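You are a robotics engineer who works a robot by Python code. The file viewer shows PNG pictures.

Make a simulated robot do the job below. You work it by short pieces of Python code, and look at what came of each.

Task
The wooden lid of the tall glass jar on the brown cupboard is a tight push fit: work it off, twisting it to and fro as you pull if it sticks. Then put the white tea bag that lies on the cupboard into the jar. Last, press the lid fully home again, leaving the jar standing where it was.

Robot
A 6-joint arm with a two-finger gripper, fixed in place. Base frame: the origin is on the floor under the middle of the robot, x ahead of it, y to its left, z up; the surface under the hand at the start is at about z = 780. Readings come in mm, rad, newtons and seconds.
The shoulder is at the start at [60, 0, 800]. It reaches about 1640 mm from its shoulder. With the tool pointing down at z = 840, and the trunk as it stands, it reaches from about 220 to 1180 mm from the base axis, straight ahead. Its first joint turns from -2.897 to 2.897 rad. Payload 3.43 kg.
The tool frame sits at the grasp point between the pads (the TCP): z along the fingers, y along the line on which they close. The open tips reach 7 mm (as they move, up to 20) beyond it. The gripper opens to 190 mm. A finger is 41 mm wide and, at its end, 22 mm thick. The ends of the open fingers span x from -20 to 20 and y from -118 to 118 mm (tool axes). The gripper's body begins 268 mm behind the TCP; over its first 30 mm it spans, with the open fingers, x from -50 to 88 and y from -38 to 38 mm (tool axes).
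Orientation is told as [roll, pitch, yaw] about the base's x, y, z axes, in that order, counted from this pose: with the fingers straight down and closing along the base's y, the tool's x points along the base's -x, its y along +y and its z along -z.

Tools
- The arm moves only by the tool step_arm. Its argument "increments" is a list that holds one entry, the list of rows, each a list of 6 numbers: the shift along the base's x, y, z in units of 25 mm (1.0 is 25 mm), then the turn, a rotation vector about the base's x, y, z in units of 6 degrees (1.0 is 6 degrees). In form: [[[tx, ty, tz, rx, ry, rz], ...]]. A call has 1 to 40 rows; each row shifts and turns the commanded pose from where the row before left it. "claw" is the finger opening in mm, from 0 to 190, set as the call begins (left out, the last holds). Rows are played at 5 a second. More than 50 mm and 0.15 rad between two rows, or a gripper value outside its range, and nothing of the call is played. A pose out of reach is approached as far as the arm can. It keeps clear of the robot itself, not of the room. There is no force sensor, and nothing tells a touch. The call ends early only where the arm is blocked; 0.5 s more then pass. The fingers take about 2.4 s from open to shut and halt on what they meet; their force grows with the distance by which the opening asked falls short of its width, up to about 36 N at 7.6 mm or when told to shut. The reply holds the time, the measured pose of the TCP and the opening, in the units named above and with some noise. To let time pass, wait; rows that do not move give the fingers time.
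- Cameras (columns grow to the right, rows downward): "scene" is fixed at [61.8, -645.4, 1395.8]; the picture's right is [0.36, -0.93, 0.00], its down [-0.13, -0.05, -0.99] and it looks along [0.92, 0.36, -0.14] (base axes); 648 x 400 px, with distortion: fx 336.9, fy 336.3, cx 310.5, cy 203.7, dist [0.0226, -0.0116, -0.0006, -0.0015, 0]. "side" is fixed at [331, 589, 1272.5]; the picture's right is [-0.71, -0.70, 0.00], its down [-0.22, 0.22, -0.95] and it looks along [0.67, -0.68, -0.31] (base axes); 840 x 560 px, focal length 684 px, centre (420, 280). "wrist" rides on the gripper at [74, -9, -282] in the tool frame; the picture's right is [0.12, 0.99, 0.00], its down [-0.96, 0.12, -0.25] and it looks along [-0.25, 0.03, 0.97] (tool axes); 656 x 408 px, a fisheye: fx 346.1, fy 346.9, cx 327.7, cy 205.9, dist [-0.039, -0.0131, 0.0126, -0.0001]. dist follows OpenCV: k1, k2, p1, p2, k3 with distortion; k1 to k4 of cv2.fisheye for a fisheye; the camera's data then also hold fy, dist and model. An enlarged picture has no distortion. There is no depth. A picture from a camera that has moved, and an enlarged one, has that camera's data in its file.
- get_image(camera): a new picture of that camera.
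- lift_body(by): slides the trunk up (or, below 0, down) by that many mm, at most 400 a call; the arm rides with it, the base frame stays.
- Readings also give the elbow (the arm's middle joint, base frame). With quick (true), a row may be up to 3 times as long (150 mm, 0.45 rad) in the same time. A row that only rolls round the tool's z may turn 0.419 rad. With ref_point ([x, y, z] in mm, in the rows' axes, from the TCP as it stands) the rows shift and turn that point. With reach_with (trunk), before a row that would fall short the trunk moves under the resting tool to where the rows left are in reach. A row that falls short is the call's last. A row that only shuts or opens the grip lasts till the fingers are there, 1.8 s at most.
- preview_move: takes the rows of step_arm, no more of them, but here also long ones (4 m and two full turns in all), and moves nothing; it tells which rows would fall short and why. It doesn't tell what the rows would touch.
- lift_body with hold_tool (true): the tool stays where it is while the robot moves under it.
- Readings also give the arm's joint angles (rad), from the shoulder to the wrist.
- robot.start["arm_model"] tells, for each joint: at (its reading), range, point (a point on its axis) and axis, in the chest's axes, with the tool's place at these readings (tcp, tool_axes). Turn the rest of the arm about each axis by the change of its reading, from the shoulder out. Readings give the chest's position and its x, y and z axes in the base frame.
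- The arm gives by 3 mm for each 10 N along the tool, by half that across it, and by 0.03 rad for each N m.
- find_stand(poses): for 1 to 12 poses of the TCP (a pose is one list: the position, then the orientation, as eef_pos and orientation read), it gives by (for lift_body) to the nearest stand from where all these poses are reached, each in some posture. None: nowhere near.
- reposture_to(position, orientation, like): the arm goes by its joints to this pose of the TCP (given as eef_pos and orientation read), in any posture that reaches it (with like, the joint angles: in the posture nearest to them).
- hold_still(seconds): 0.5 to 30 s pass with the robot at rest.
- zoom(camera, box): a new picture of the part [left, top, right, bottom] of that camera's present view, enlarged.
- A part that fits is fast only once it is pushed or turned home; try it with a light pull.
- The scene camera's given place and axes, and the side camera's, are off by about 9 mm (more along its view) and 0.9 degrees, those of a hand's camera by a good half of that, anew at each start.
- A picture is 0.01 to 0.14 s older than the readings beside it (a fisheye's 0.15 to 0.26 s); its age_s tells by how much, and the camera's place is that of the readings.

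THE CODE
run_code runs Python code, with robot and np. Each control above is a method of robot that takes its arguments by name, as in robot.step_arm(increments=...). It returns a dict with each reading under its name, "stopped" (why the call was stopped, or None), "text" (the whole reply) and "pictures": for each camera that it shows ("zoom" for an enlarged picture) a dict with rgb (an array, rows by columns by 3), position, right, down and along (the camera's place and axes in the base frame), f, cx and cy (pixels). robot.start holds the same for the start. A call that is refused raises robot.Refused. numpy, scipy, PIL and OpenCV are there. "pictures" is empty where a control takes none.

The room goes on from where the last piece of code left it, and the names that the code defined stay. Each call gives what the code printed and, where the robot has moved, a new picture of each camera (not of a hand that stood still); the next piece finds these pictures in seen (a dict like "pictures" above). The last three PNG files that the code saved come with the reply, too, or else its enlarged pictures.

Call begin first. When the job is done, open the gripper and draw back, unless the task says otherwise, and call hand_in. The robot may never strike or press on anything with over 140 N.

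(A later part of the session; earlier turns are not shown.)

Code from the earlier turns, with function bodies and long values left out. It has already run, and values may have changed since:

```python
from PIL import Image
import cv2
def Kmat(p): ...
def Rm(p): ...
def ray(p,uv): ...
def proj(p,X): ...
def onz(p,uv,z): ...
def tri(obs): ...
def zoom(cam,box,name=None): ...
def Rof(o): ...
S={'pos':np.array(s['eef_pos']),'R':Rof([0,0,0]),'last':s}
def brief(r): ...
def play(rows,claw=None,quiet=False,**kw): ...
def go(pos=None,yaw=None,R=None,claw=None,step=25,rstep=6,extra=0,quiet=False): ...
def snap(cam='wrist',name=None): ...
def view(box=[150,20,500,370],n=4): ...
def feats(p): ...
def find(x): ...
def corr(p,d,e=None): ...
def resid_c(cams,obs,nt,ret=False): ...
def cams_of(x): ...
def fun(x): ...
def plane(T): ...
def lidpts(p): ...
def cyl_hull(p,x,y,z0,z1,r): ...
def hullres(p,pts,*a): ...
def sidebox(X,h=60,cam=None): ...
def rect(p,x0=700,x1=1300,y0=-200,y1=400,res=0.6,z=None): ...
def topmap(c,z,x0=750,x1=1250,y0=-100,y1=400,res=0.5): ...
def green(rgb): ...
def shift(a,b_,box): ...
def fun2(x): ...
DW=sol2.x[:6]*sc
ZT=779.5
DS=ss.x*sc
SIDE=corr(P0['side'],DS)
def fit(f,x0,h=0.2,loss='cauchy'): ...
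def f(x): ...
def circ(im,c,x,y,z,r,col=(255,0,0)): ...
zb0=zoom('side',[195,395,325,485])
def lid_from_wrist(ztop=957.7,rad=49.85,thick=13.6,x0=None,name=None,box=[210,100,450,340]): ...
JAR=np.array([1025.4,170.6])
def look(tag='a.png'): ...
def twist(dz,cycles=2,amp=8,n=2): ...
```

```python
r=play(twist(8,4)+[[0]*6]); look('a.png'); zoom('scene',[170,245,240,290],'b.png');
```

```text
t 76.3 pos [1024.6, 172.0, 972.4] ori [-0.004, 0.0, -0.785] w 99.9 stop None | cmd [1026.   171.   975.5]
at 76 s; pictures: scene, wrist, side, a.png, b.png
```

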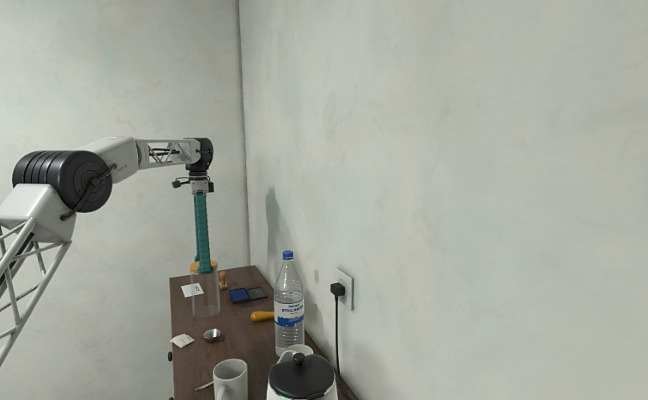

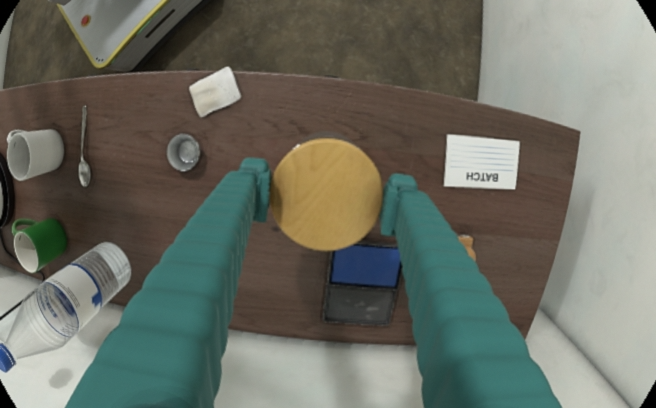

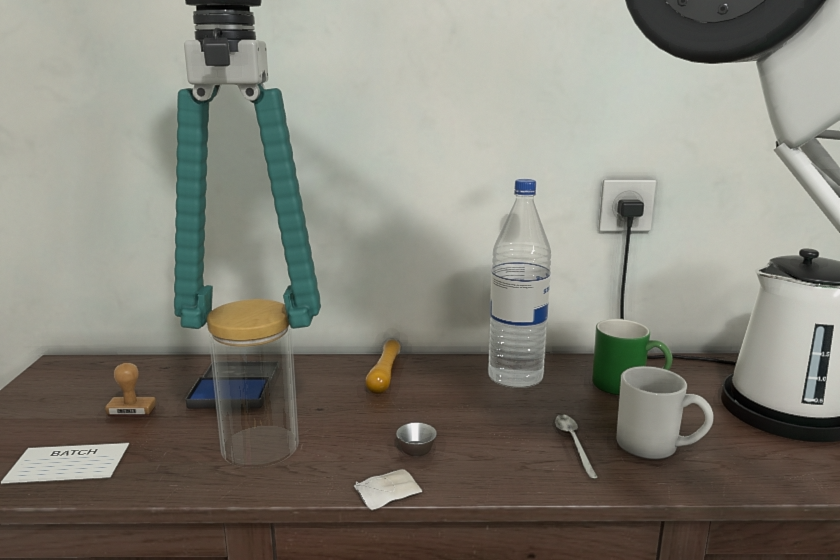

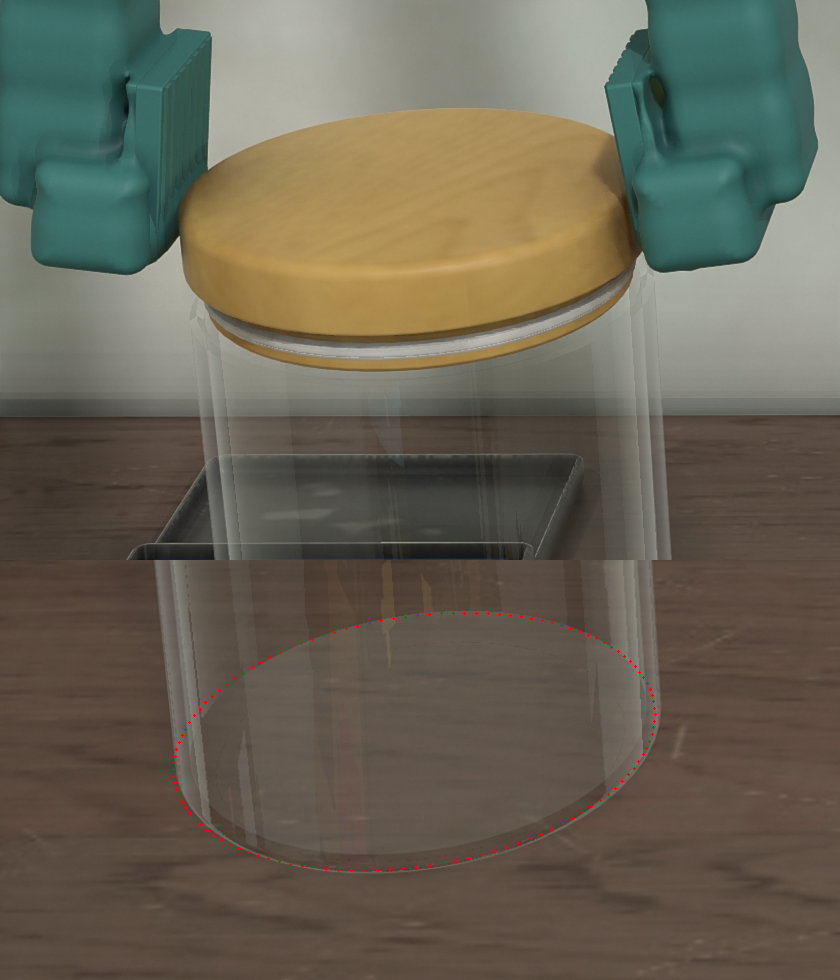

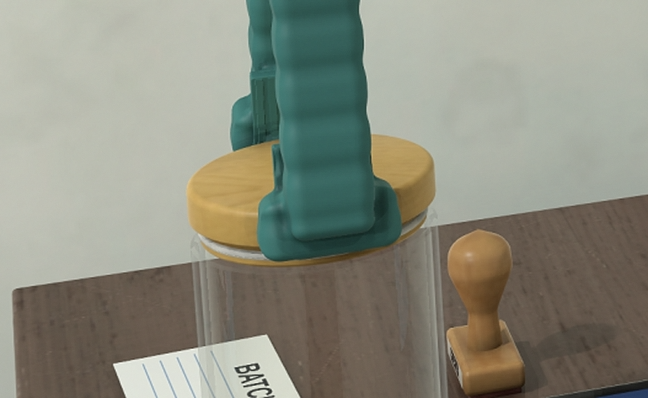

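```python
r=play(twist(5,1)+[[0]*6]); r=go(S['pos']+[0,0,25],step=4,extra=1)
a=zoom('side',[175,255,325,355],'b.png'); look('a.png')
```

```text
t 78.3 pos [1024.6, 171.9, 979.1] ori [-0.004, -0.002, -0.781] w 99.9 stop None | cmd [1026.   171.   980.5]
t 80.0 pos [1024.7, 172.3, 1003.9] ori [-0.003, -0.002, -0.783] w 99.9 stop None | cmd [1026.   171.  1005.5]
at 80 s; pictures: scene, wrist, side, b.png, a.png
```

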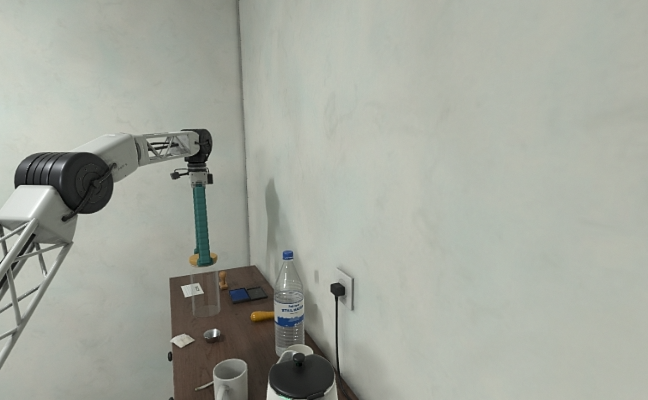

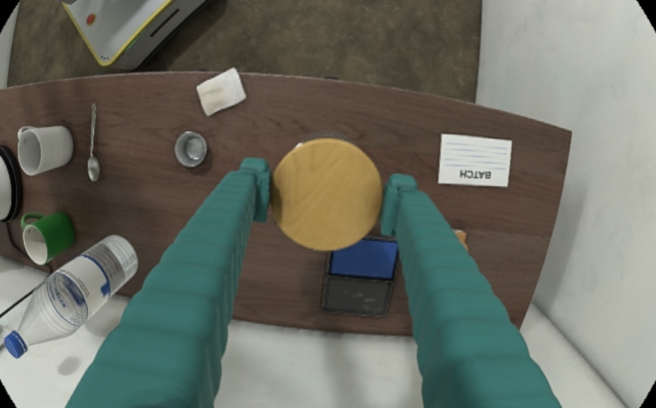

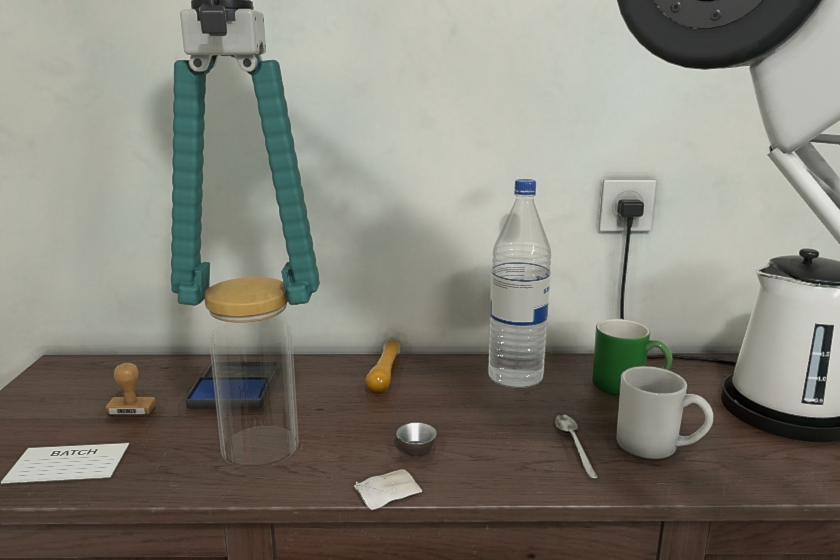

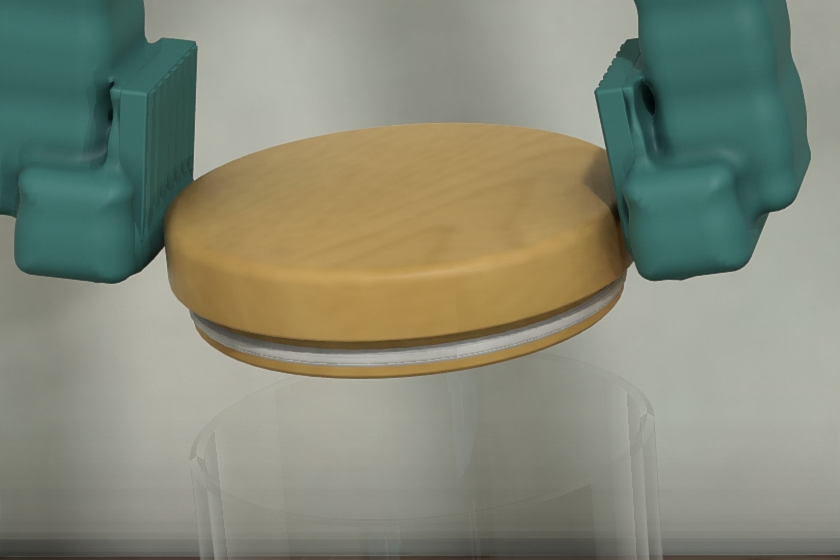

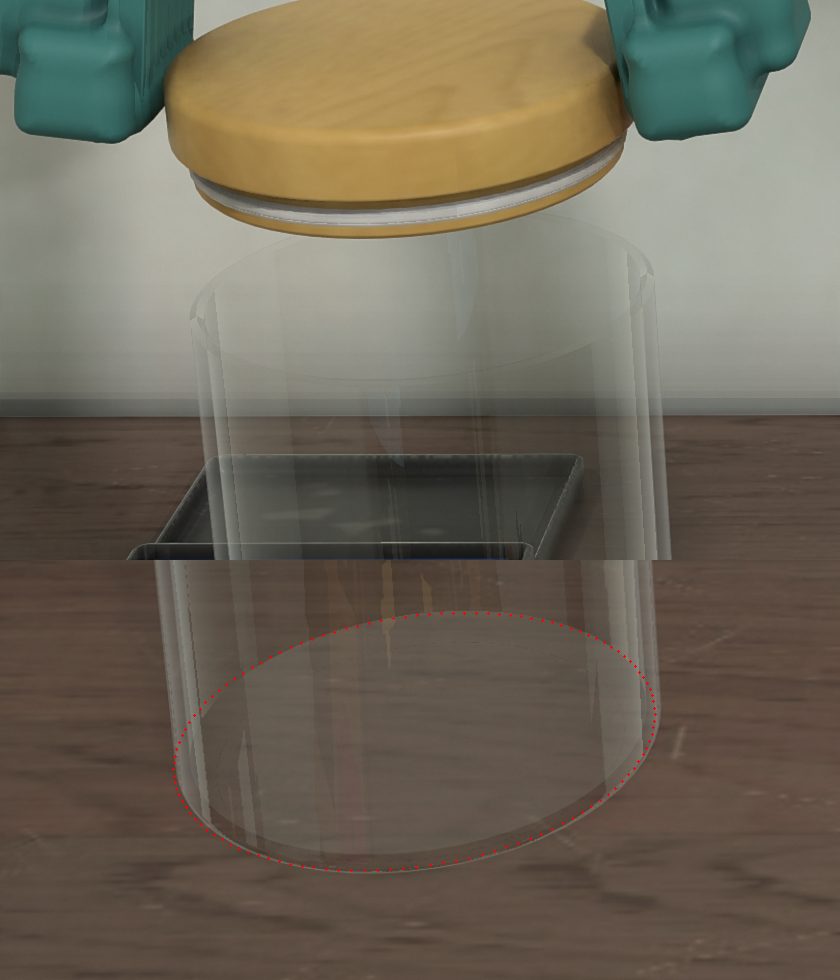

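```python
print('spoon',onz(SIDE,(566,423),783),'bottle',onz(SIDE,(516,376),780),'pestle',onz(SIDE,(378,380),795),'cup',onz(SIDE,(416,432),803))
LS=np.array([933,-58.])
go([*LS,1005],step=15); go([*LS,860],step=15); r=go([*LS,820],step=8,extra=1)
zoom('side',sidebox([*LS,800],55,SIDE),'a.png');
```

```text
spoon [ 770.78 -160.5   783.  ] bottle [ 911.74 -233.33  780.  ] pestle [1036.15  -48.42  795.  ] cup [879.1   26.86 803.  ]
t 83.8 pos [933.2, -59.7, 1002.4] ori [-0.001, 0.0, -0.784] w 99.9 stop None | cmd [ 933.  -58. 1005.]
t 86.2 pos [931.4, -58.6, 858.5] ori [-0.003, -0.004, -0.783] w 99.9 stop None | cmd [933. -58. 860.]
t 87.8 pos [931.5, -59.1, 817.4] ori [-0.003, -0.004, -0.783] w 99.9 stop None | cmd [933. -58. 820.]
at 88 s; pictures: scene, wrist, side, a.png
```

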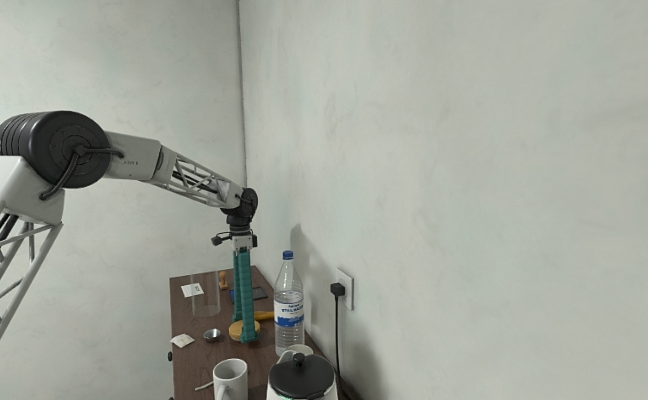

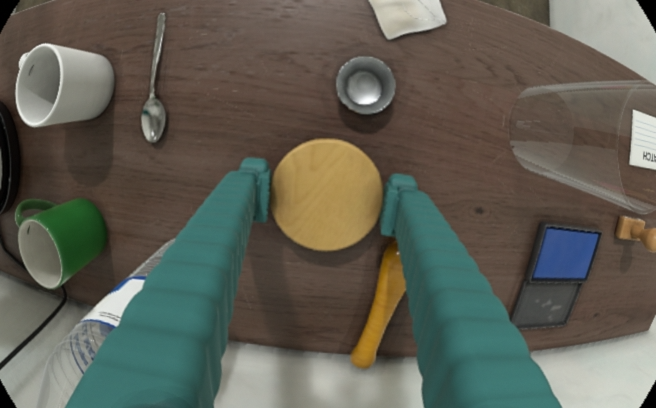

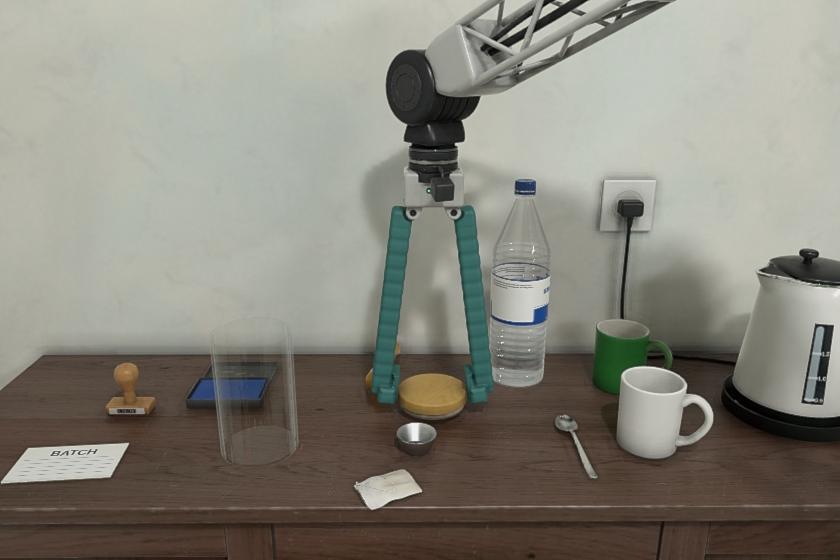

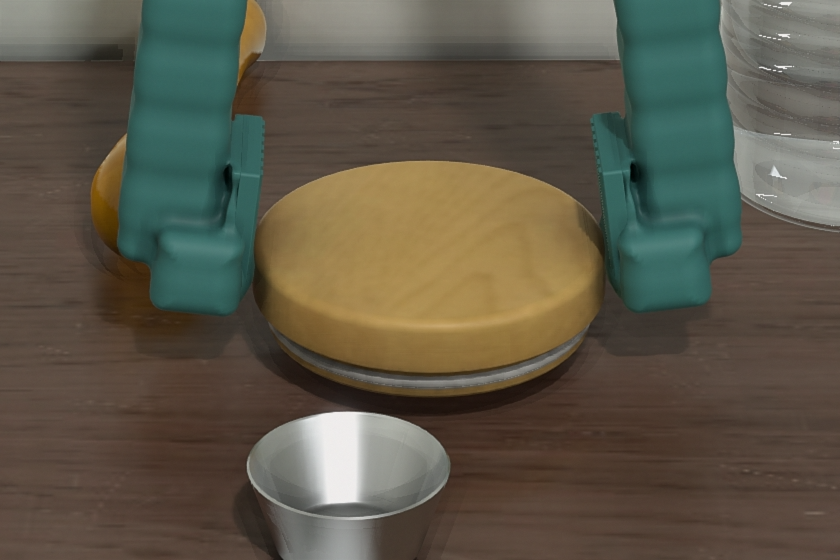

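```python
r=go([*LS,807],step=2.5,extra=2)
zoom('side',sidebox([*LS,800],55,SIDE),'a.png')
r=play([[0]*6]*4,claw=118)
lidset=S['last']
r=go([*LS,830],step=6,extra=1)
print(lid_from_wrist(ztop=803.3,x0=LS,name='b.png'))
r=go([*LS,900],step=15)
r=go([850,95,900],yaw=-45,claw=100,step=20,extra=1)
zoom('wrist',[210,100,450,340],'c.png');
```

```text
t 89.5 pos [929.9, -59.0, 808.0] ori [0.0, 0.0, -0.782] w 99.9 stop None | cmd [933. -58. 807.]
t 90.9 pos [929.8, -58.7, 805.1] ori [0.0, -0.001, -0.782] w 117.8 stop None | cmd [933. -58. 807.]
t 92.0 pos [930.4, -60.5, 827.1] ori [0.0, -0.001, -0.782] w 117.8 stop None | cmd [933. -58. 830.]
(array([930.11, -61.06,  50.18]), np.float64(0.33018555028956287))
t 93.5 pos [931.2, -57.0, 897.2] ori [0.0, -0.001, -0.782] w 117.8 stop None | cmd [933. -58. 900.]
t 95.7 pos [847.8, 91.4, 896.9] ori [-0.002, -0.006, -0.783] w 99.7 stop None | cmd [850.  95. 900.]
at 96 s; pictures: scene, wrist, side, a.png, b.png, c.png
```

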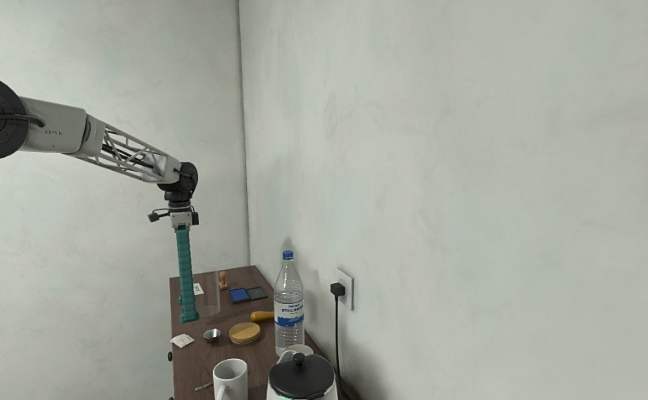

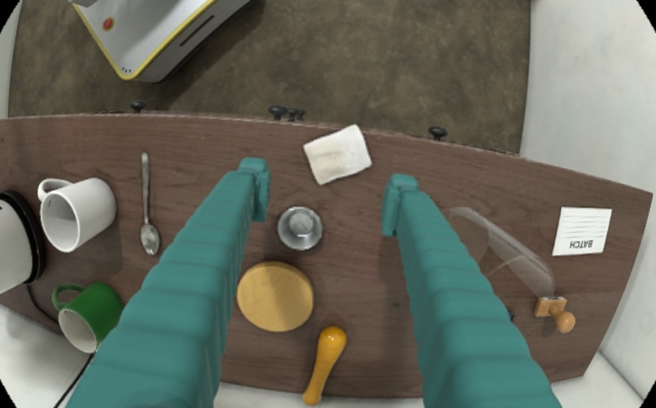

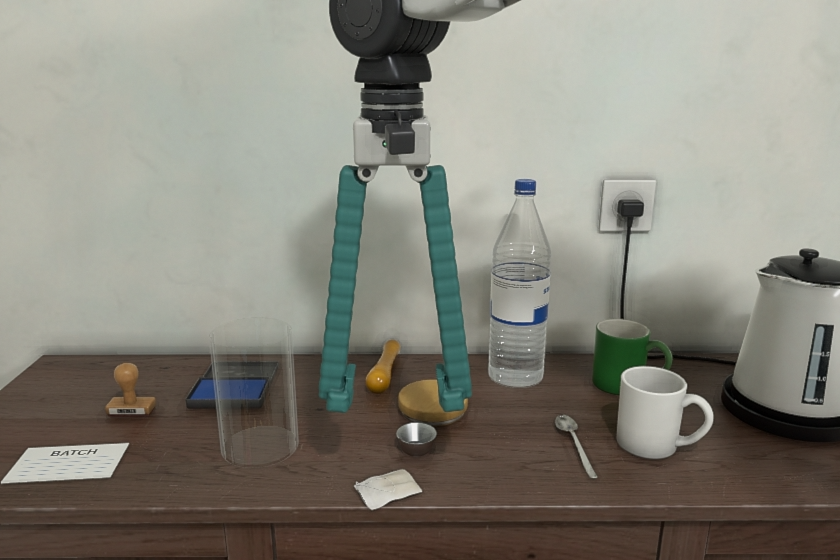

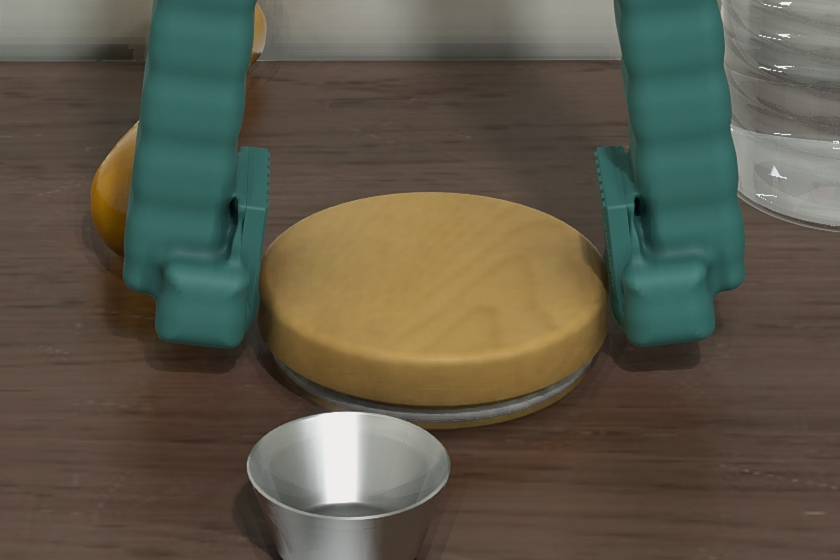

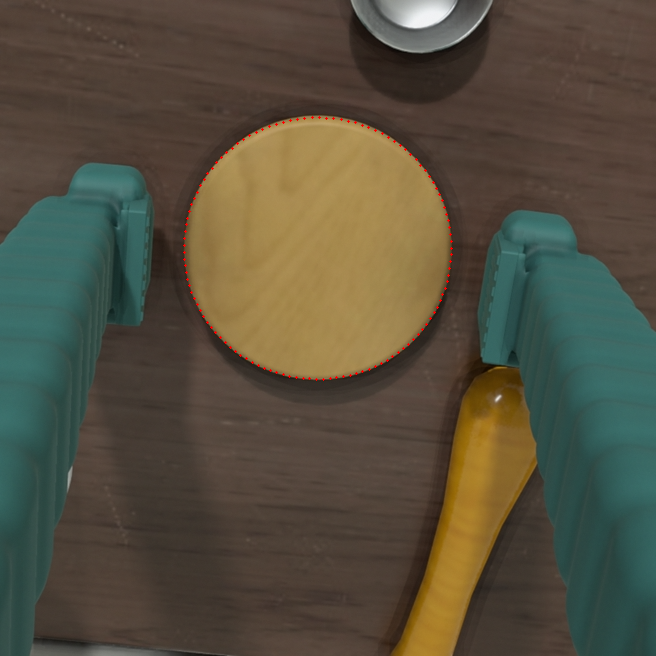

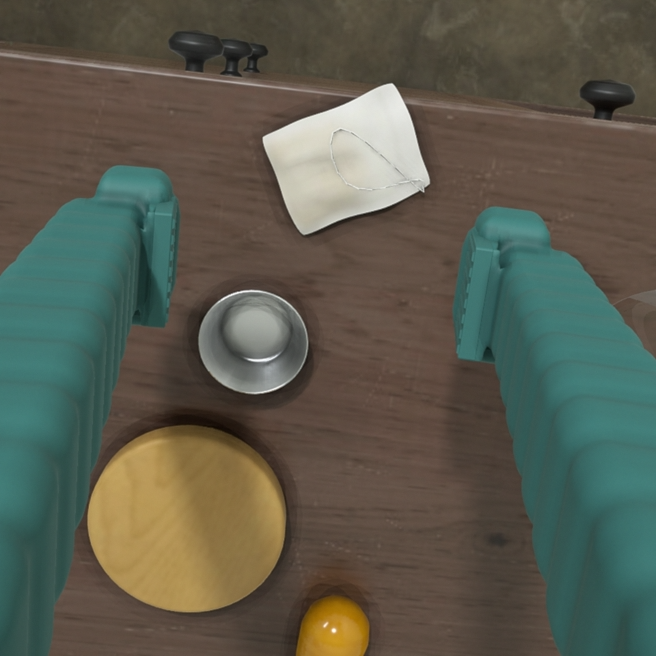

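```python
zw=zoom('wrist',[290,105,390,205],'a.png'); zs=zoom('side',[343,455,433,515],'b.png'); zc=zoom('scene',[164,328,200,352],'c.png')
```

```text
at 96 s; pictures: a.png, b.png, c.png
```

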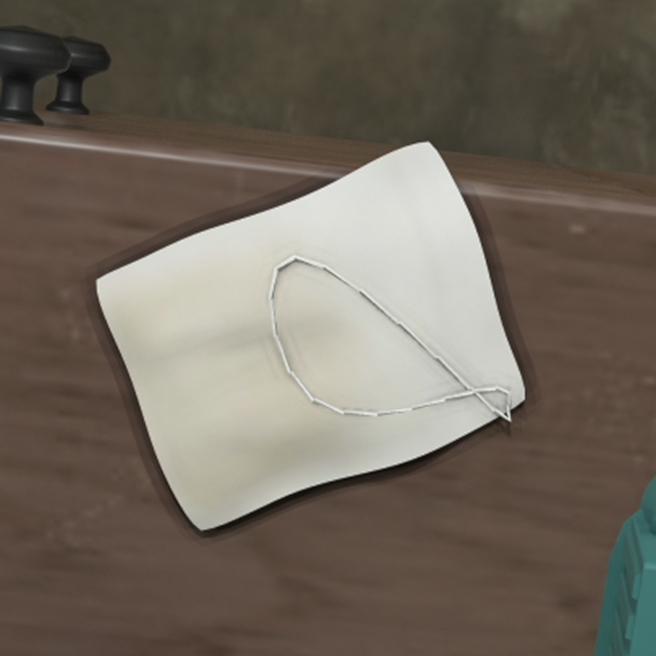

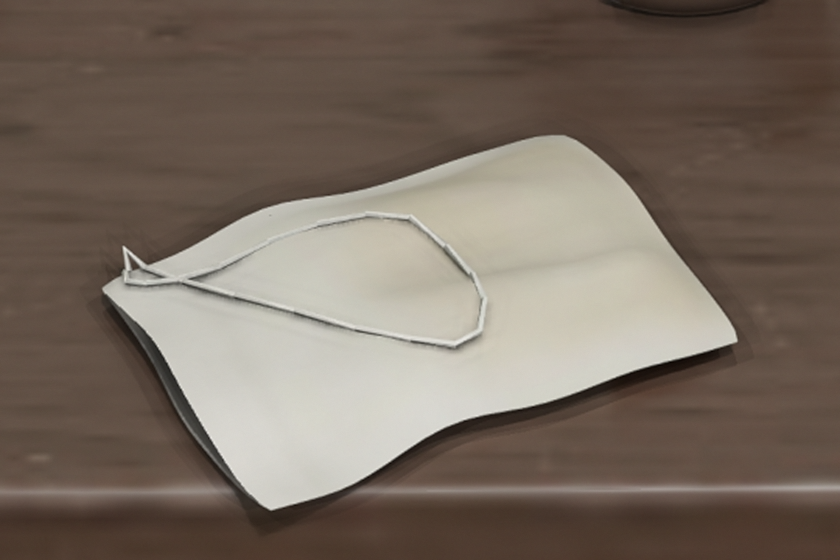

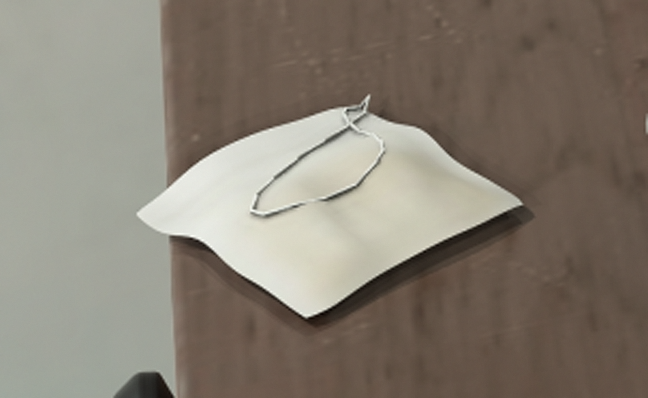

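```python
cw=corr(zw,DW); cs=corr(zs,DS)
C=[]
for a,b in [((97,280),(737,342)),((429,142),(271,510)),((525,401),(103,290)),((202,531),(565,136)),((294,258),(458,346)),((314,402),(411,217)),((509,420),(125,247))]:
    X_,e=tri([(cw,a),(cs,b)]); C.append(X_); print(X_,np.round(e,2))
C=np.array(C[:4]); print(C.mean(0),[np.linalg.norm(C[i]-C[(i+1)%4]) for i in range(4)])
L=(C[1]-C[0])+(C[2]-C[3]); print(np.degrees(np.arctan2(L[1],L[0])))
Wd=(C[3]-C[0])+(C[2]-C[1]); print(np.degrees(np.arctan2(Wd[1],Wd[0])))
```

```text
[804.64  92.79 782.93] [0.7 0.7]
[822.78 155.07 781.75] [0.72 0.72]
[871.07 140.78 781.83] [0.74 0.74]
[852.18  78.07 783.45] [1.63 1.63]
[823.32 123.47 788.65] [0.81 0.81]
[845.81 110.48 790.04] [0.77 0.77]
[871.4  136.45 785.91] [0.57 0.57]
[837.67 116.68 782.49] [np.float64(64.87987500703716), np.float64(50.35516663022739), np.float64(65.51191042547943), np.float64(49.76737330513384)]
73.49742761132863
-16.840973804544042
at 96 s; pictures: none, as the robot has not moved
```

```python
BAG=np.array([838,116.2])
go([*BAG,880],yaw=-106.8,claw=72,extra=1)
r=go([*BAG,822],step=10,extra=2)
zw=zoom('wrist',[250,120,410,280],'a.png'); zoom('side',sidebox([*BAG,800],50,SIDE),'b.png')
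cw=corr(zw,DW); im=zw['rgb'].copy()
for u in proj(cw,C): cv2.circle(im,(int(u[0]),int(u[1])),3,(255,0,0),-1)
u=proj(cw,[*r['eef_pos'][:2],783]); cv2.circle(im,(int(u[0]),int(u[1])),3,(0,0,255),-1)
Image.fromarray(im).save('a.png')
```

```text
t 98.4 pos [835.9, 114.9, 878.1] ori [0.001, -0.003, -1.866] w 71.5 stop None | cmd [838.  116.2 880. ]
t 100.1 pos [835.8, 114.2, 820.8] ori [0.002, -0.001, -1.863] w 71.5 stop None | cmd [838.  116.2 822. ]
at 100 s; pictures: scene, wrist, side, b.png, a.png
```

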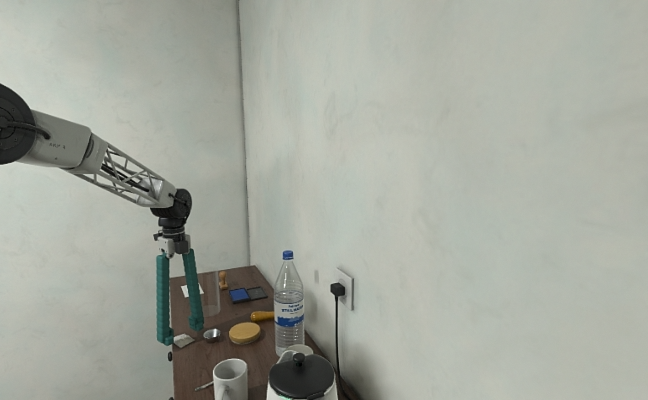

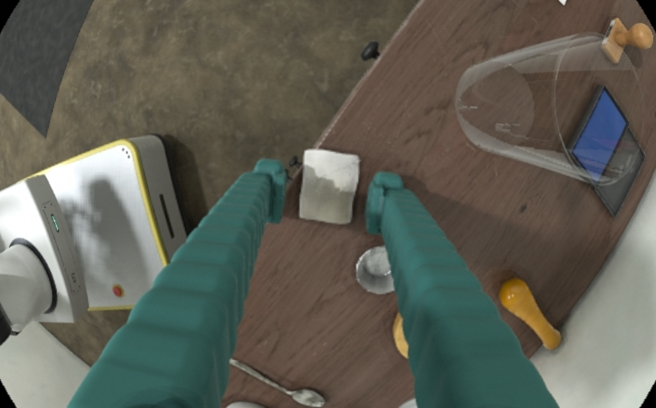

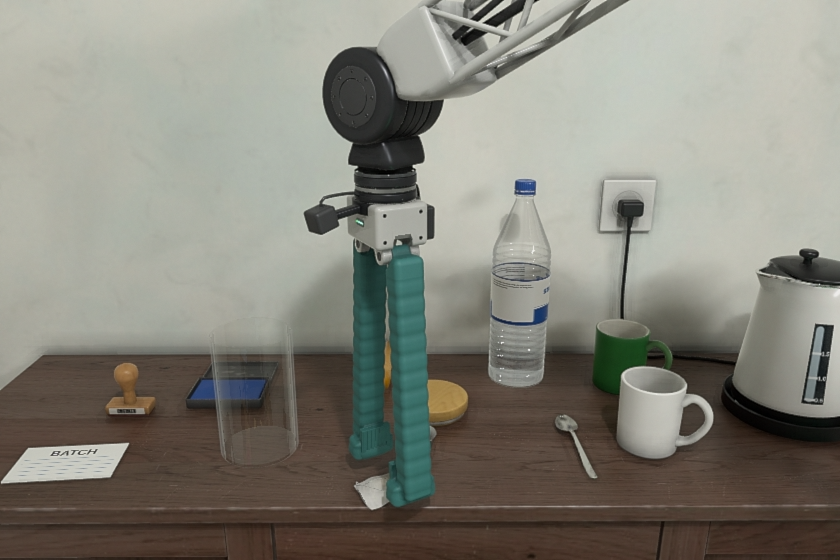

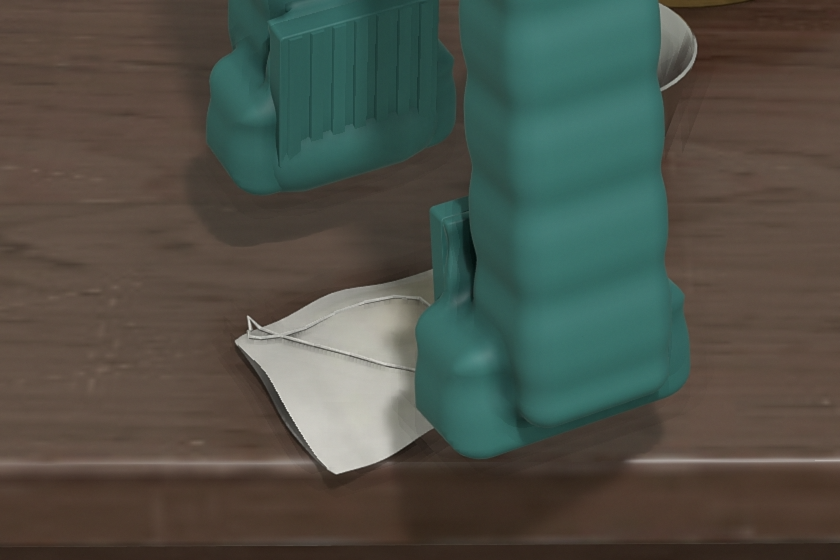

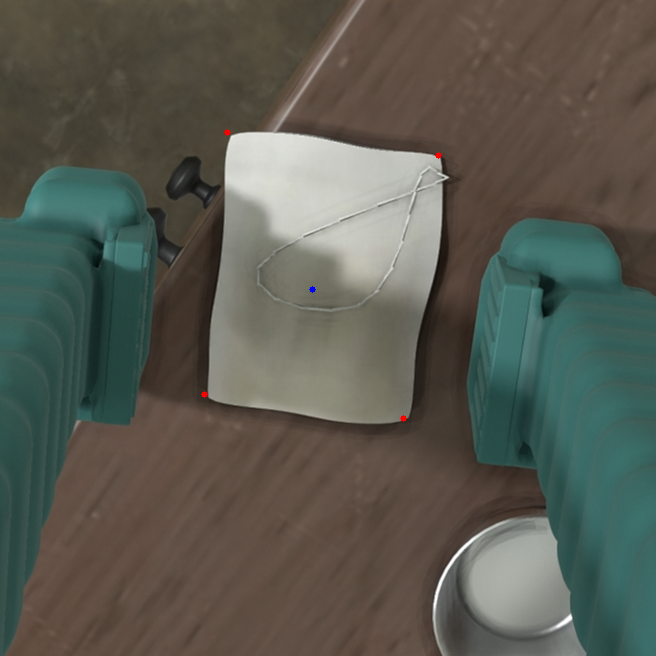

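```python
go([840.8,118.3,812],step=5,claw=66,extra=1)
r=go([840.8,118.3,801],step=3,extra=2)
zw=zoom('wrist',[250,120,410,280],'a.png'); zoom('side',sidebox([*BAG,795],45,SIDE),'b.png');zoom('scene',[155,315,209,355],'c.png');
```

```text
t 101.2 pos [838.8, 117.9, 809.5] ori [0.002, -0.003, -1.863] w 65.4 stop None | cmd [840.8 118.3 812. ]
t 102.4 pos [839.4, 118.6, 798.1] ori [0.002, -0.003, -1.863] w 65.4 stop None | cmd [840.8 118.3 801. ]
at 102 s; pictures: scene, wrist, side, a.png, b.png, c.png
```

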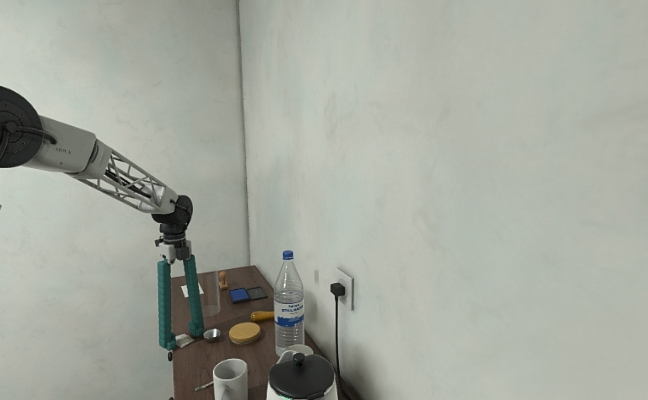

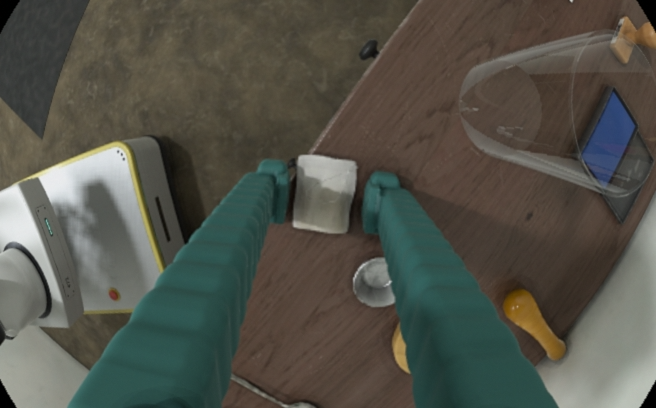

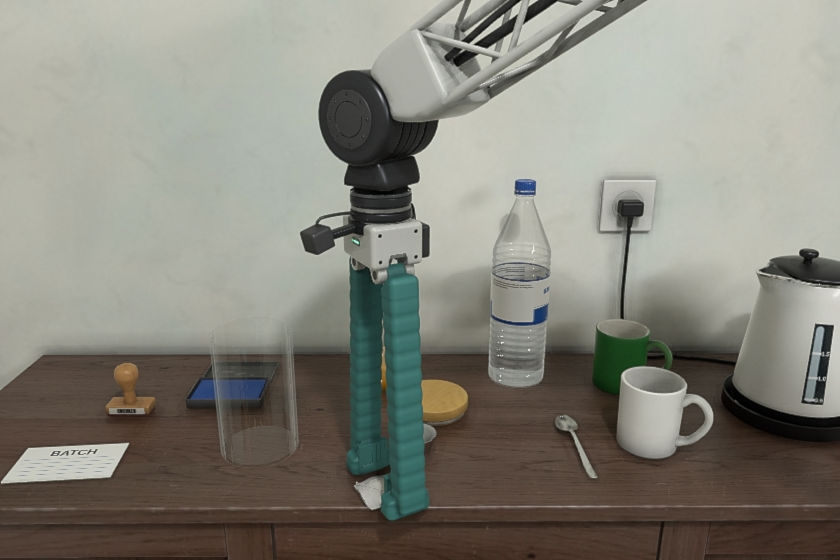

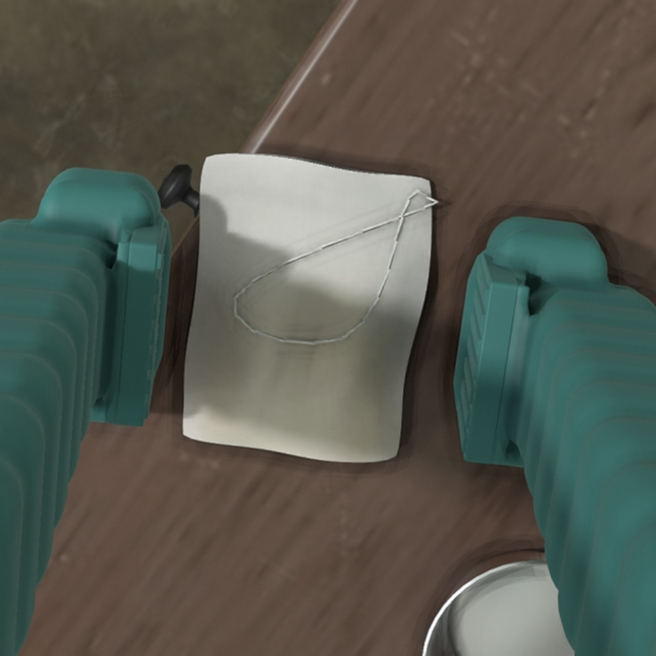

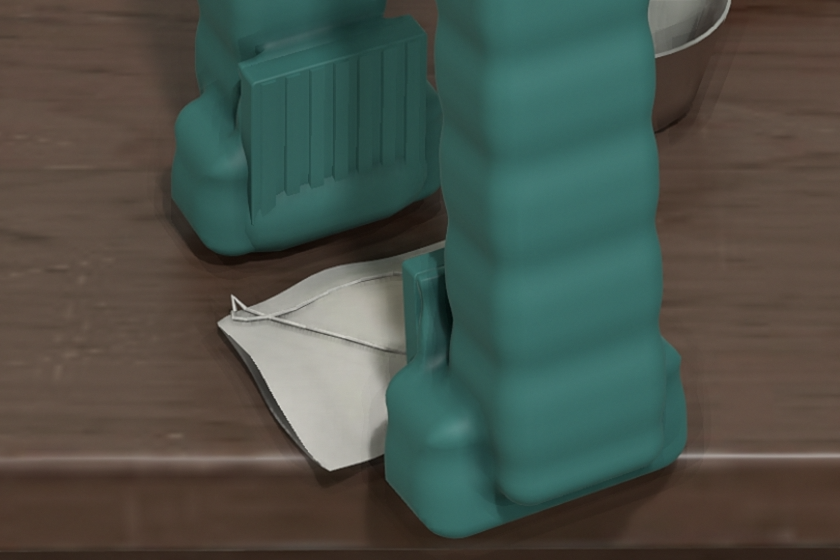

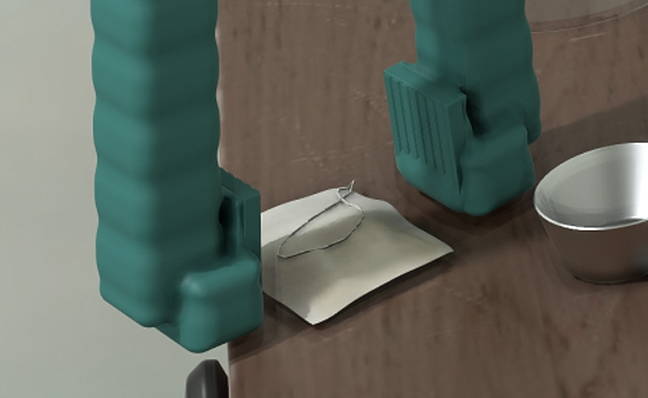

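```python
r=play([[0]*6]*3,claw=54)
r=play([[0]*6]*4,claw=46)
zw=zoom('wrist',[250,120,410,280],'a.png'); zoom('side',sidebox([*BAG,795],45,SIDE),'b.png');zoom('scene',[155,315,209,355],'c.png');
```

```text
t 103.8 pos [838.9, 118.9, 798.5] ori [-0.001, -0.003, -1.866] w 53.9 stop None | cmd [840.8 118.3 801. ]
t 105.9 pos [840.0, 116.6, 800.5] ori [-0.001, -0.001, -1.863] w 44.7 stop None | cmd [840.8 118.3 801. ]
at 106 s; pictures: scene, wrist, side, a.png, b.png, c.png
```

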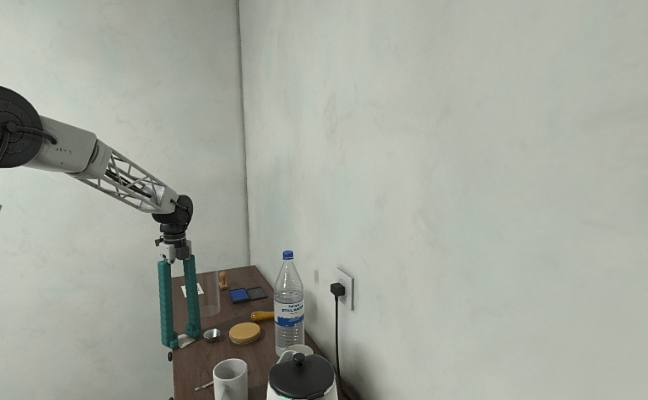

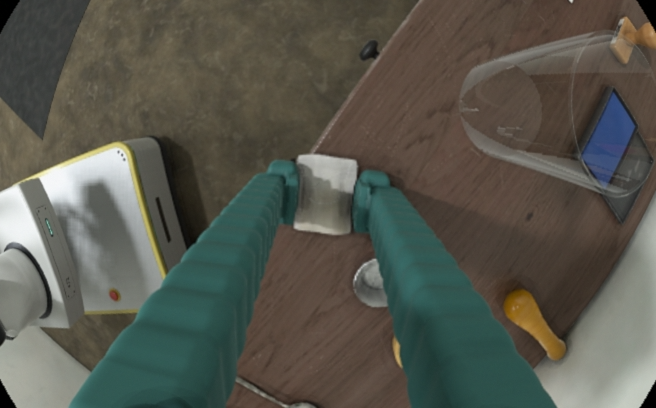

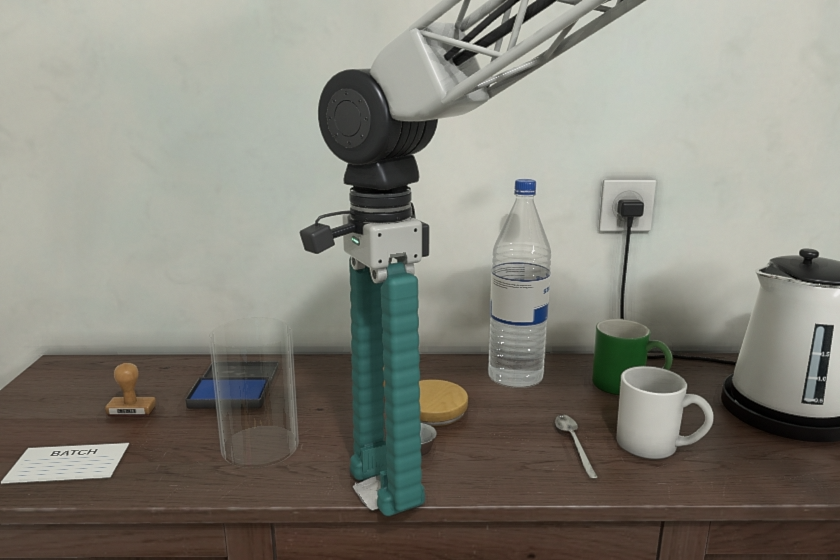

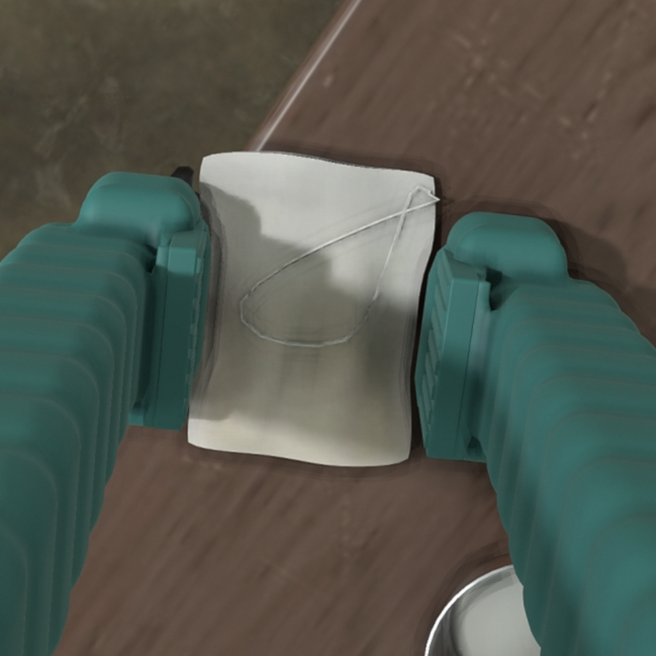

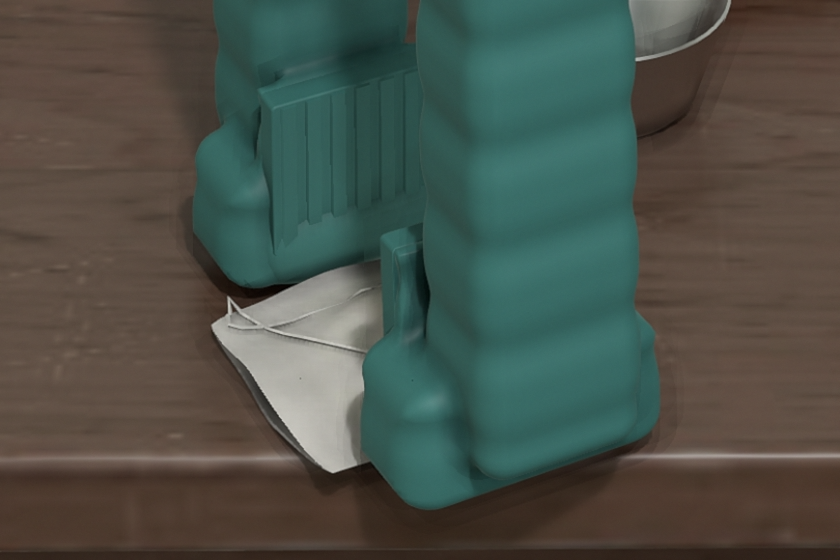

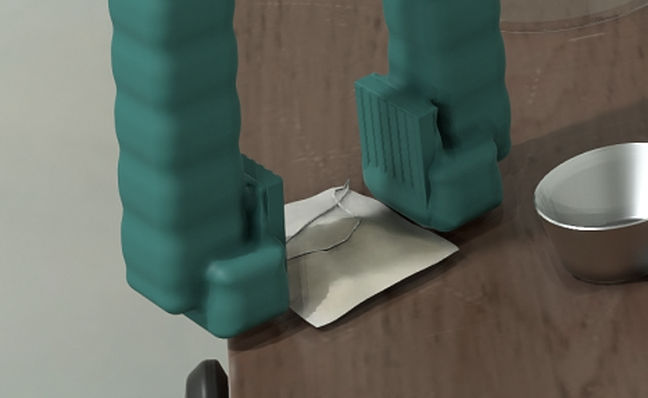

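```python
r=play([[0]*6]*4,claw=37)
zw=zoom('wrist',[250,120,410,280],'a.png'); zoom('side',sidebox([*BAG,795],45,SIDE),'b.png');zoom('scene',[155,315,209,355],'c.png');
```

```text
t 111.7 pos [839.6, 117.6, 800.5] ori [0.0, 0.0, -1.863] w 34.8 stop None | cmd [840.8 118.3 801. ]
at 112 s; pictures: scene, wrist, side, a.png, b.png, c.png
```

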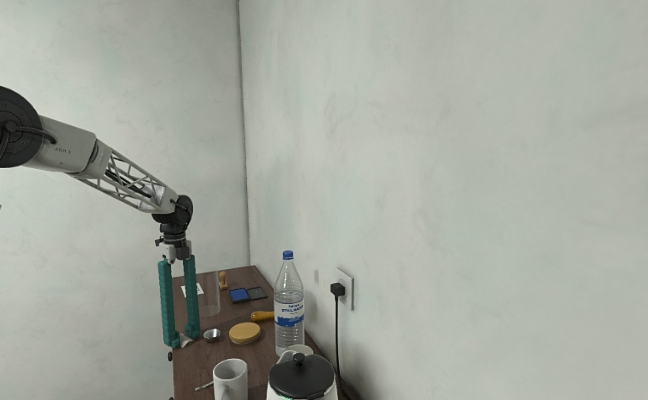

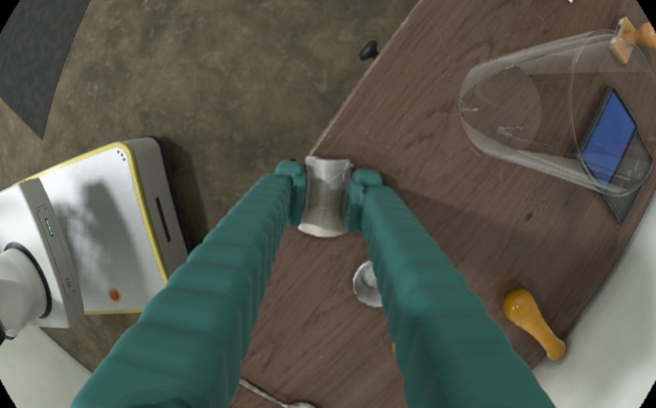

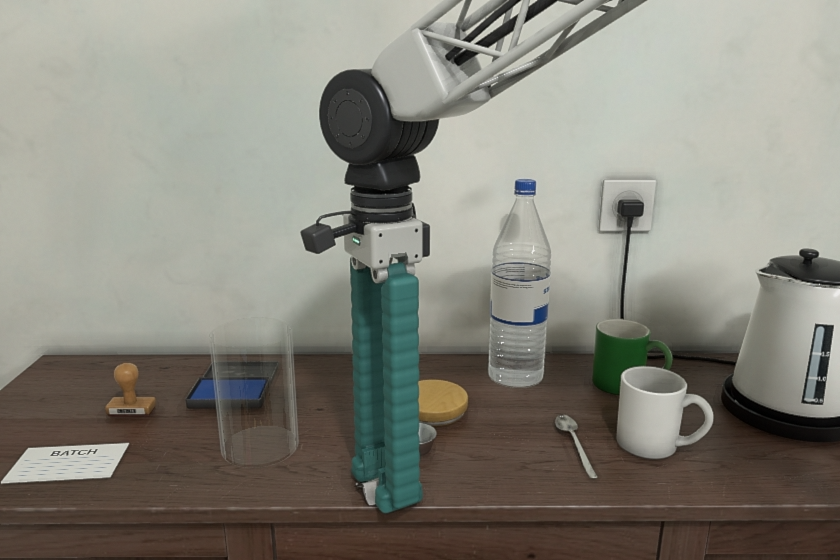

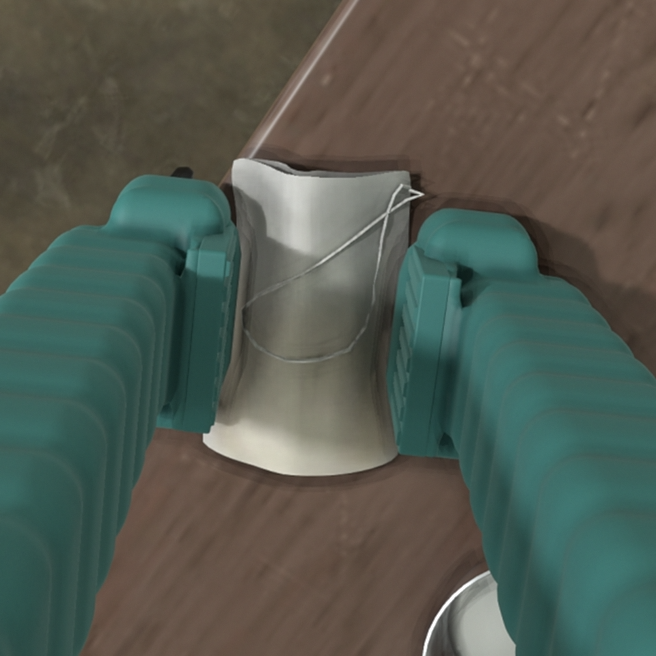

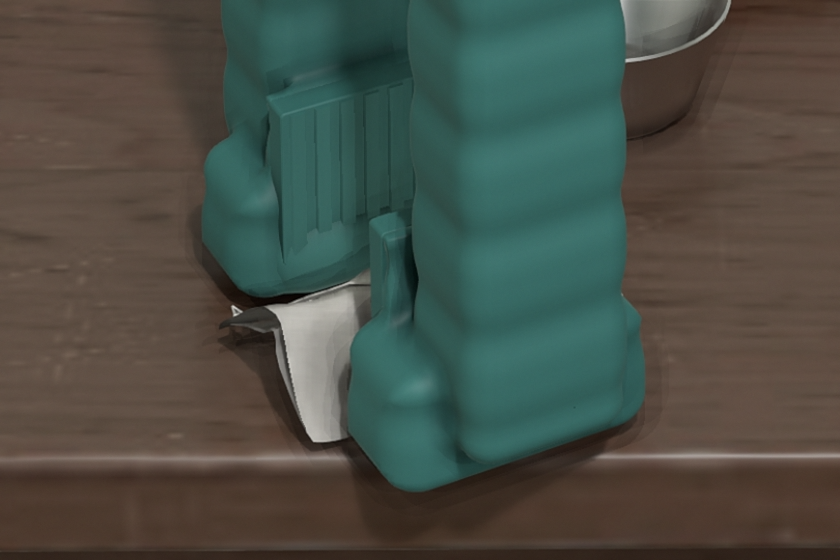

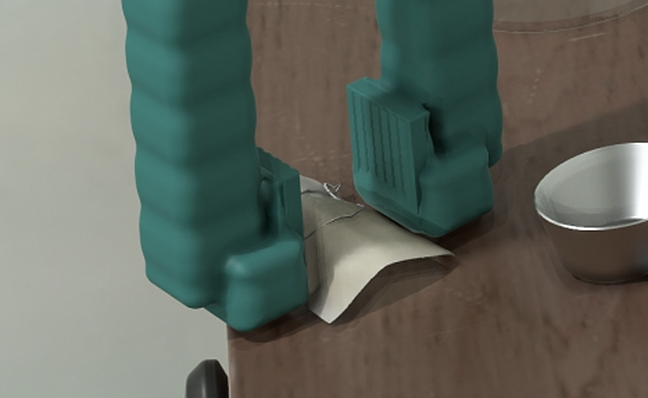

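```python
r=play([[0]*6]*4,claw=22)
zw=zoom('wrist',[250,120,410,280],'a.png'); zoom('side',sidebox([*BAG,795],45,SIDE),'b.png');zoom('scene',[155,315,209,355],'c.png');
```

```text
t 117.5 pos [839.3, 117.2, 800.5] ori [0.0, 0.0, -1.863] w 20.8 stop None | cmd [840.8 118.3 801. ]
at 118 s; pictures: scene, wrist, side, a.png, b.png, c.png
```

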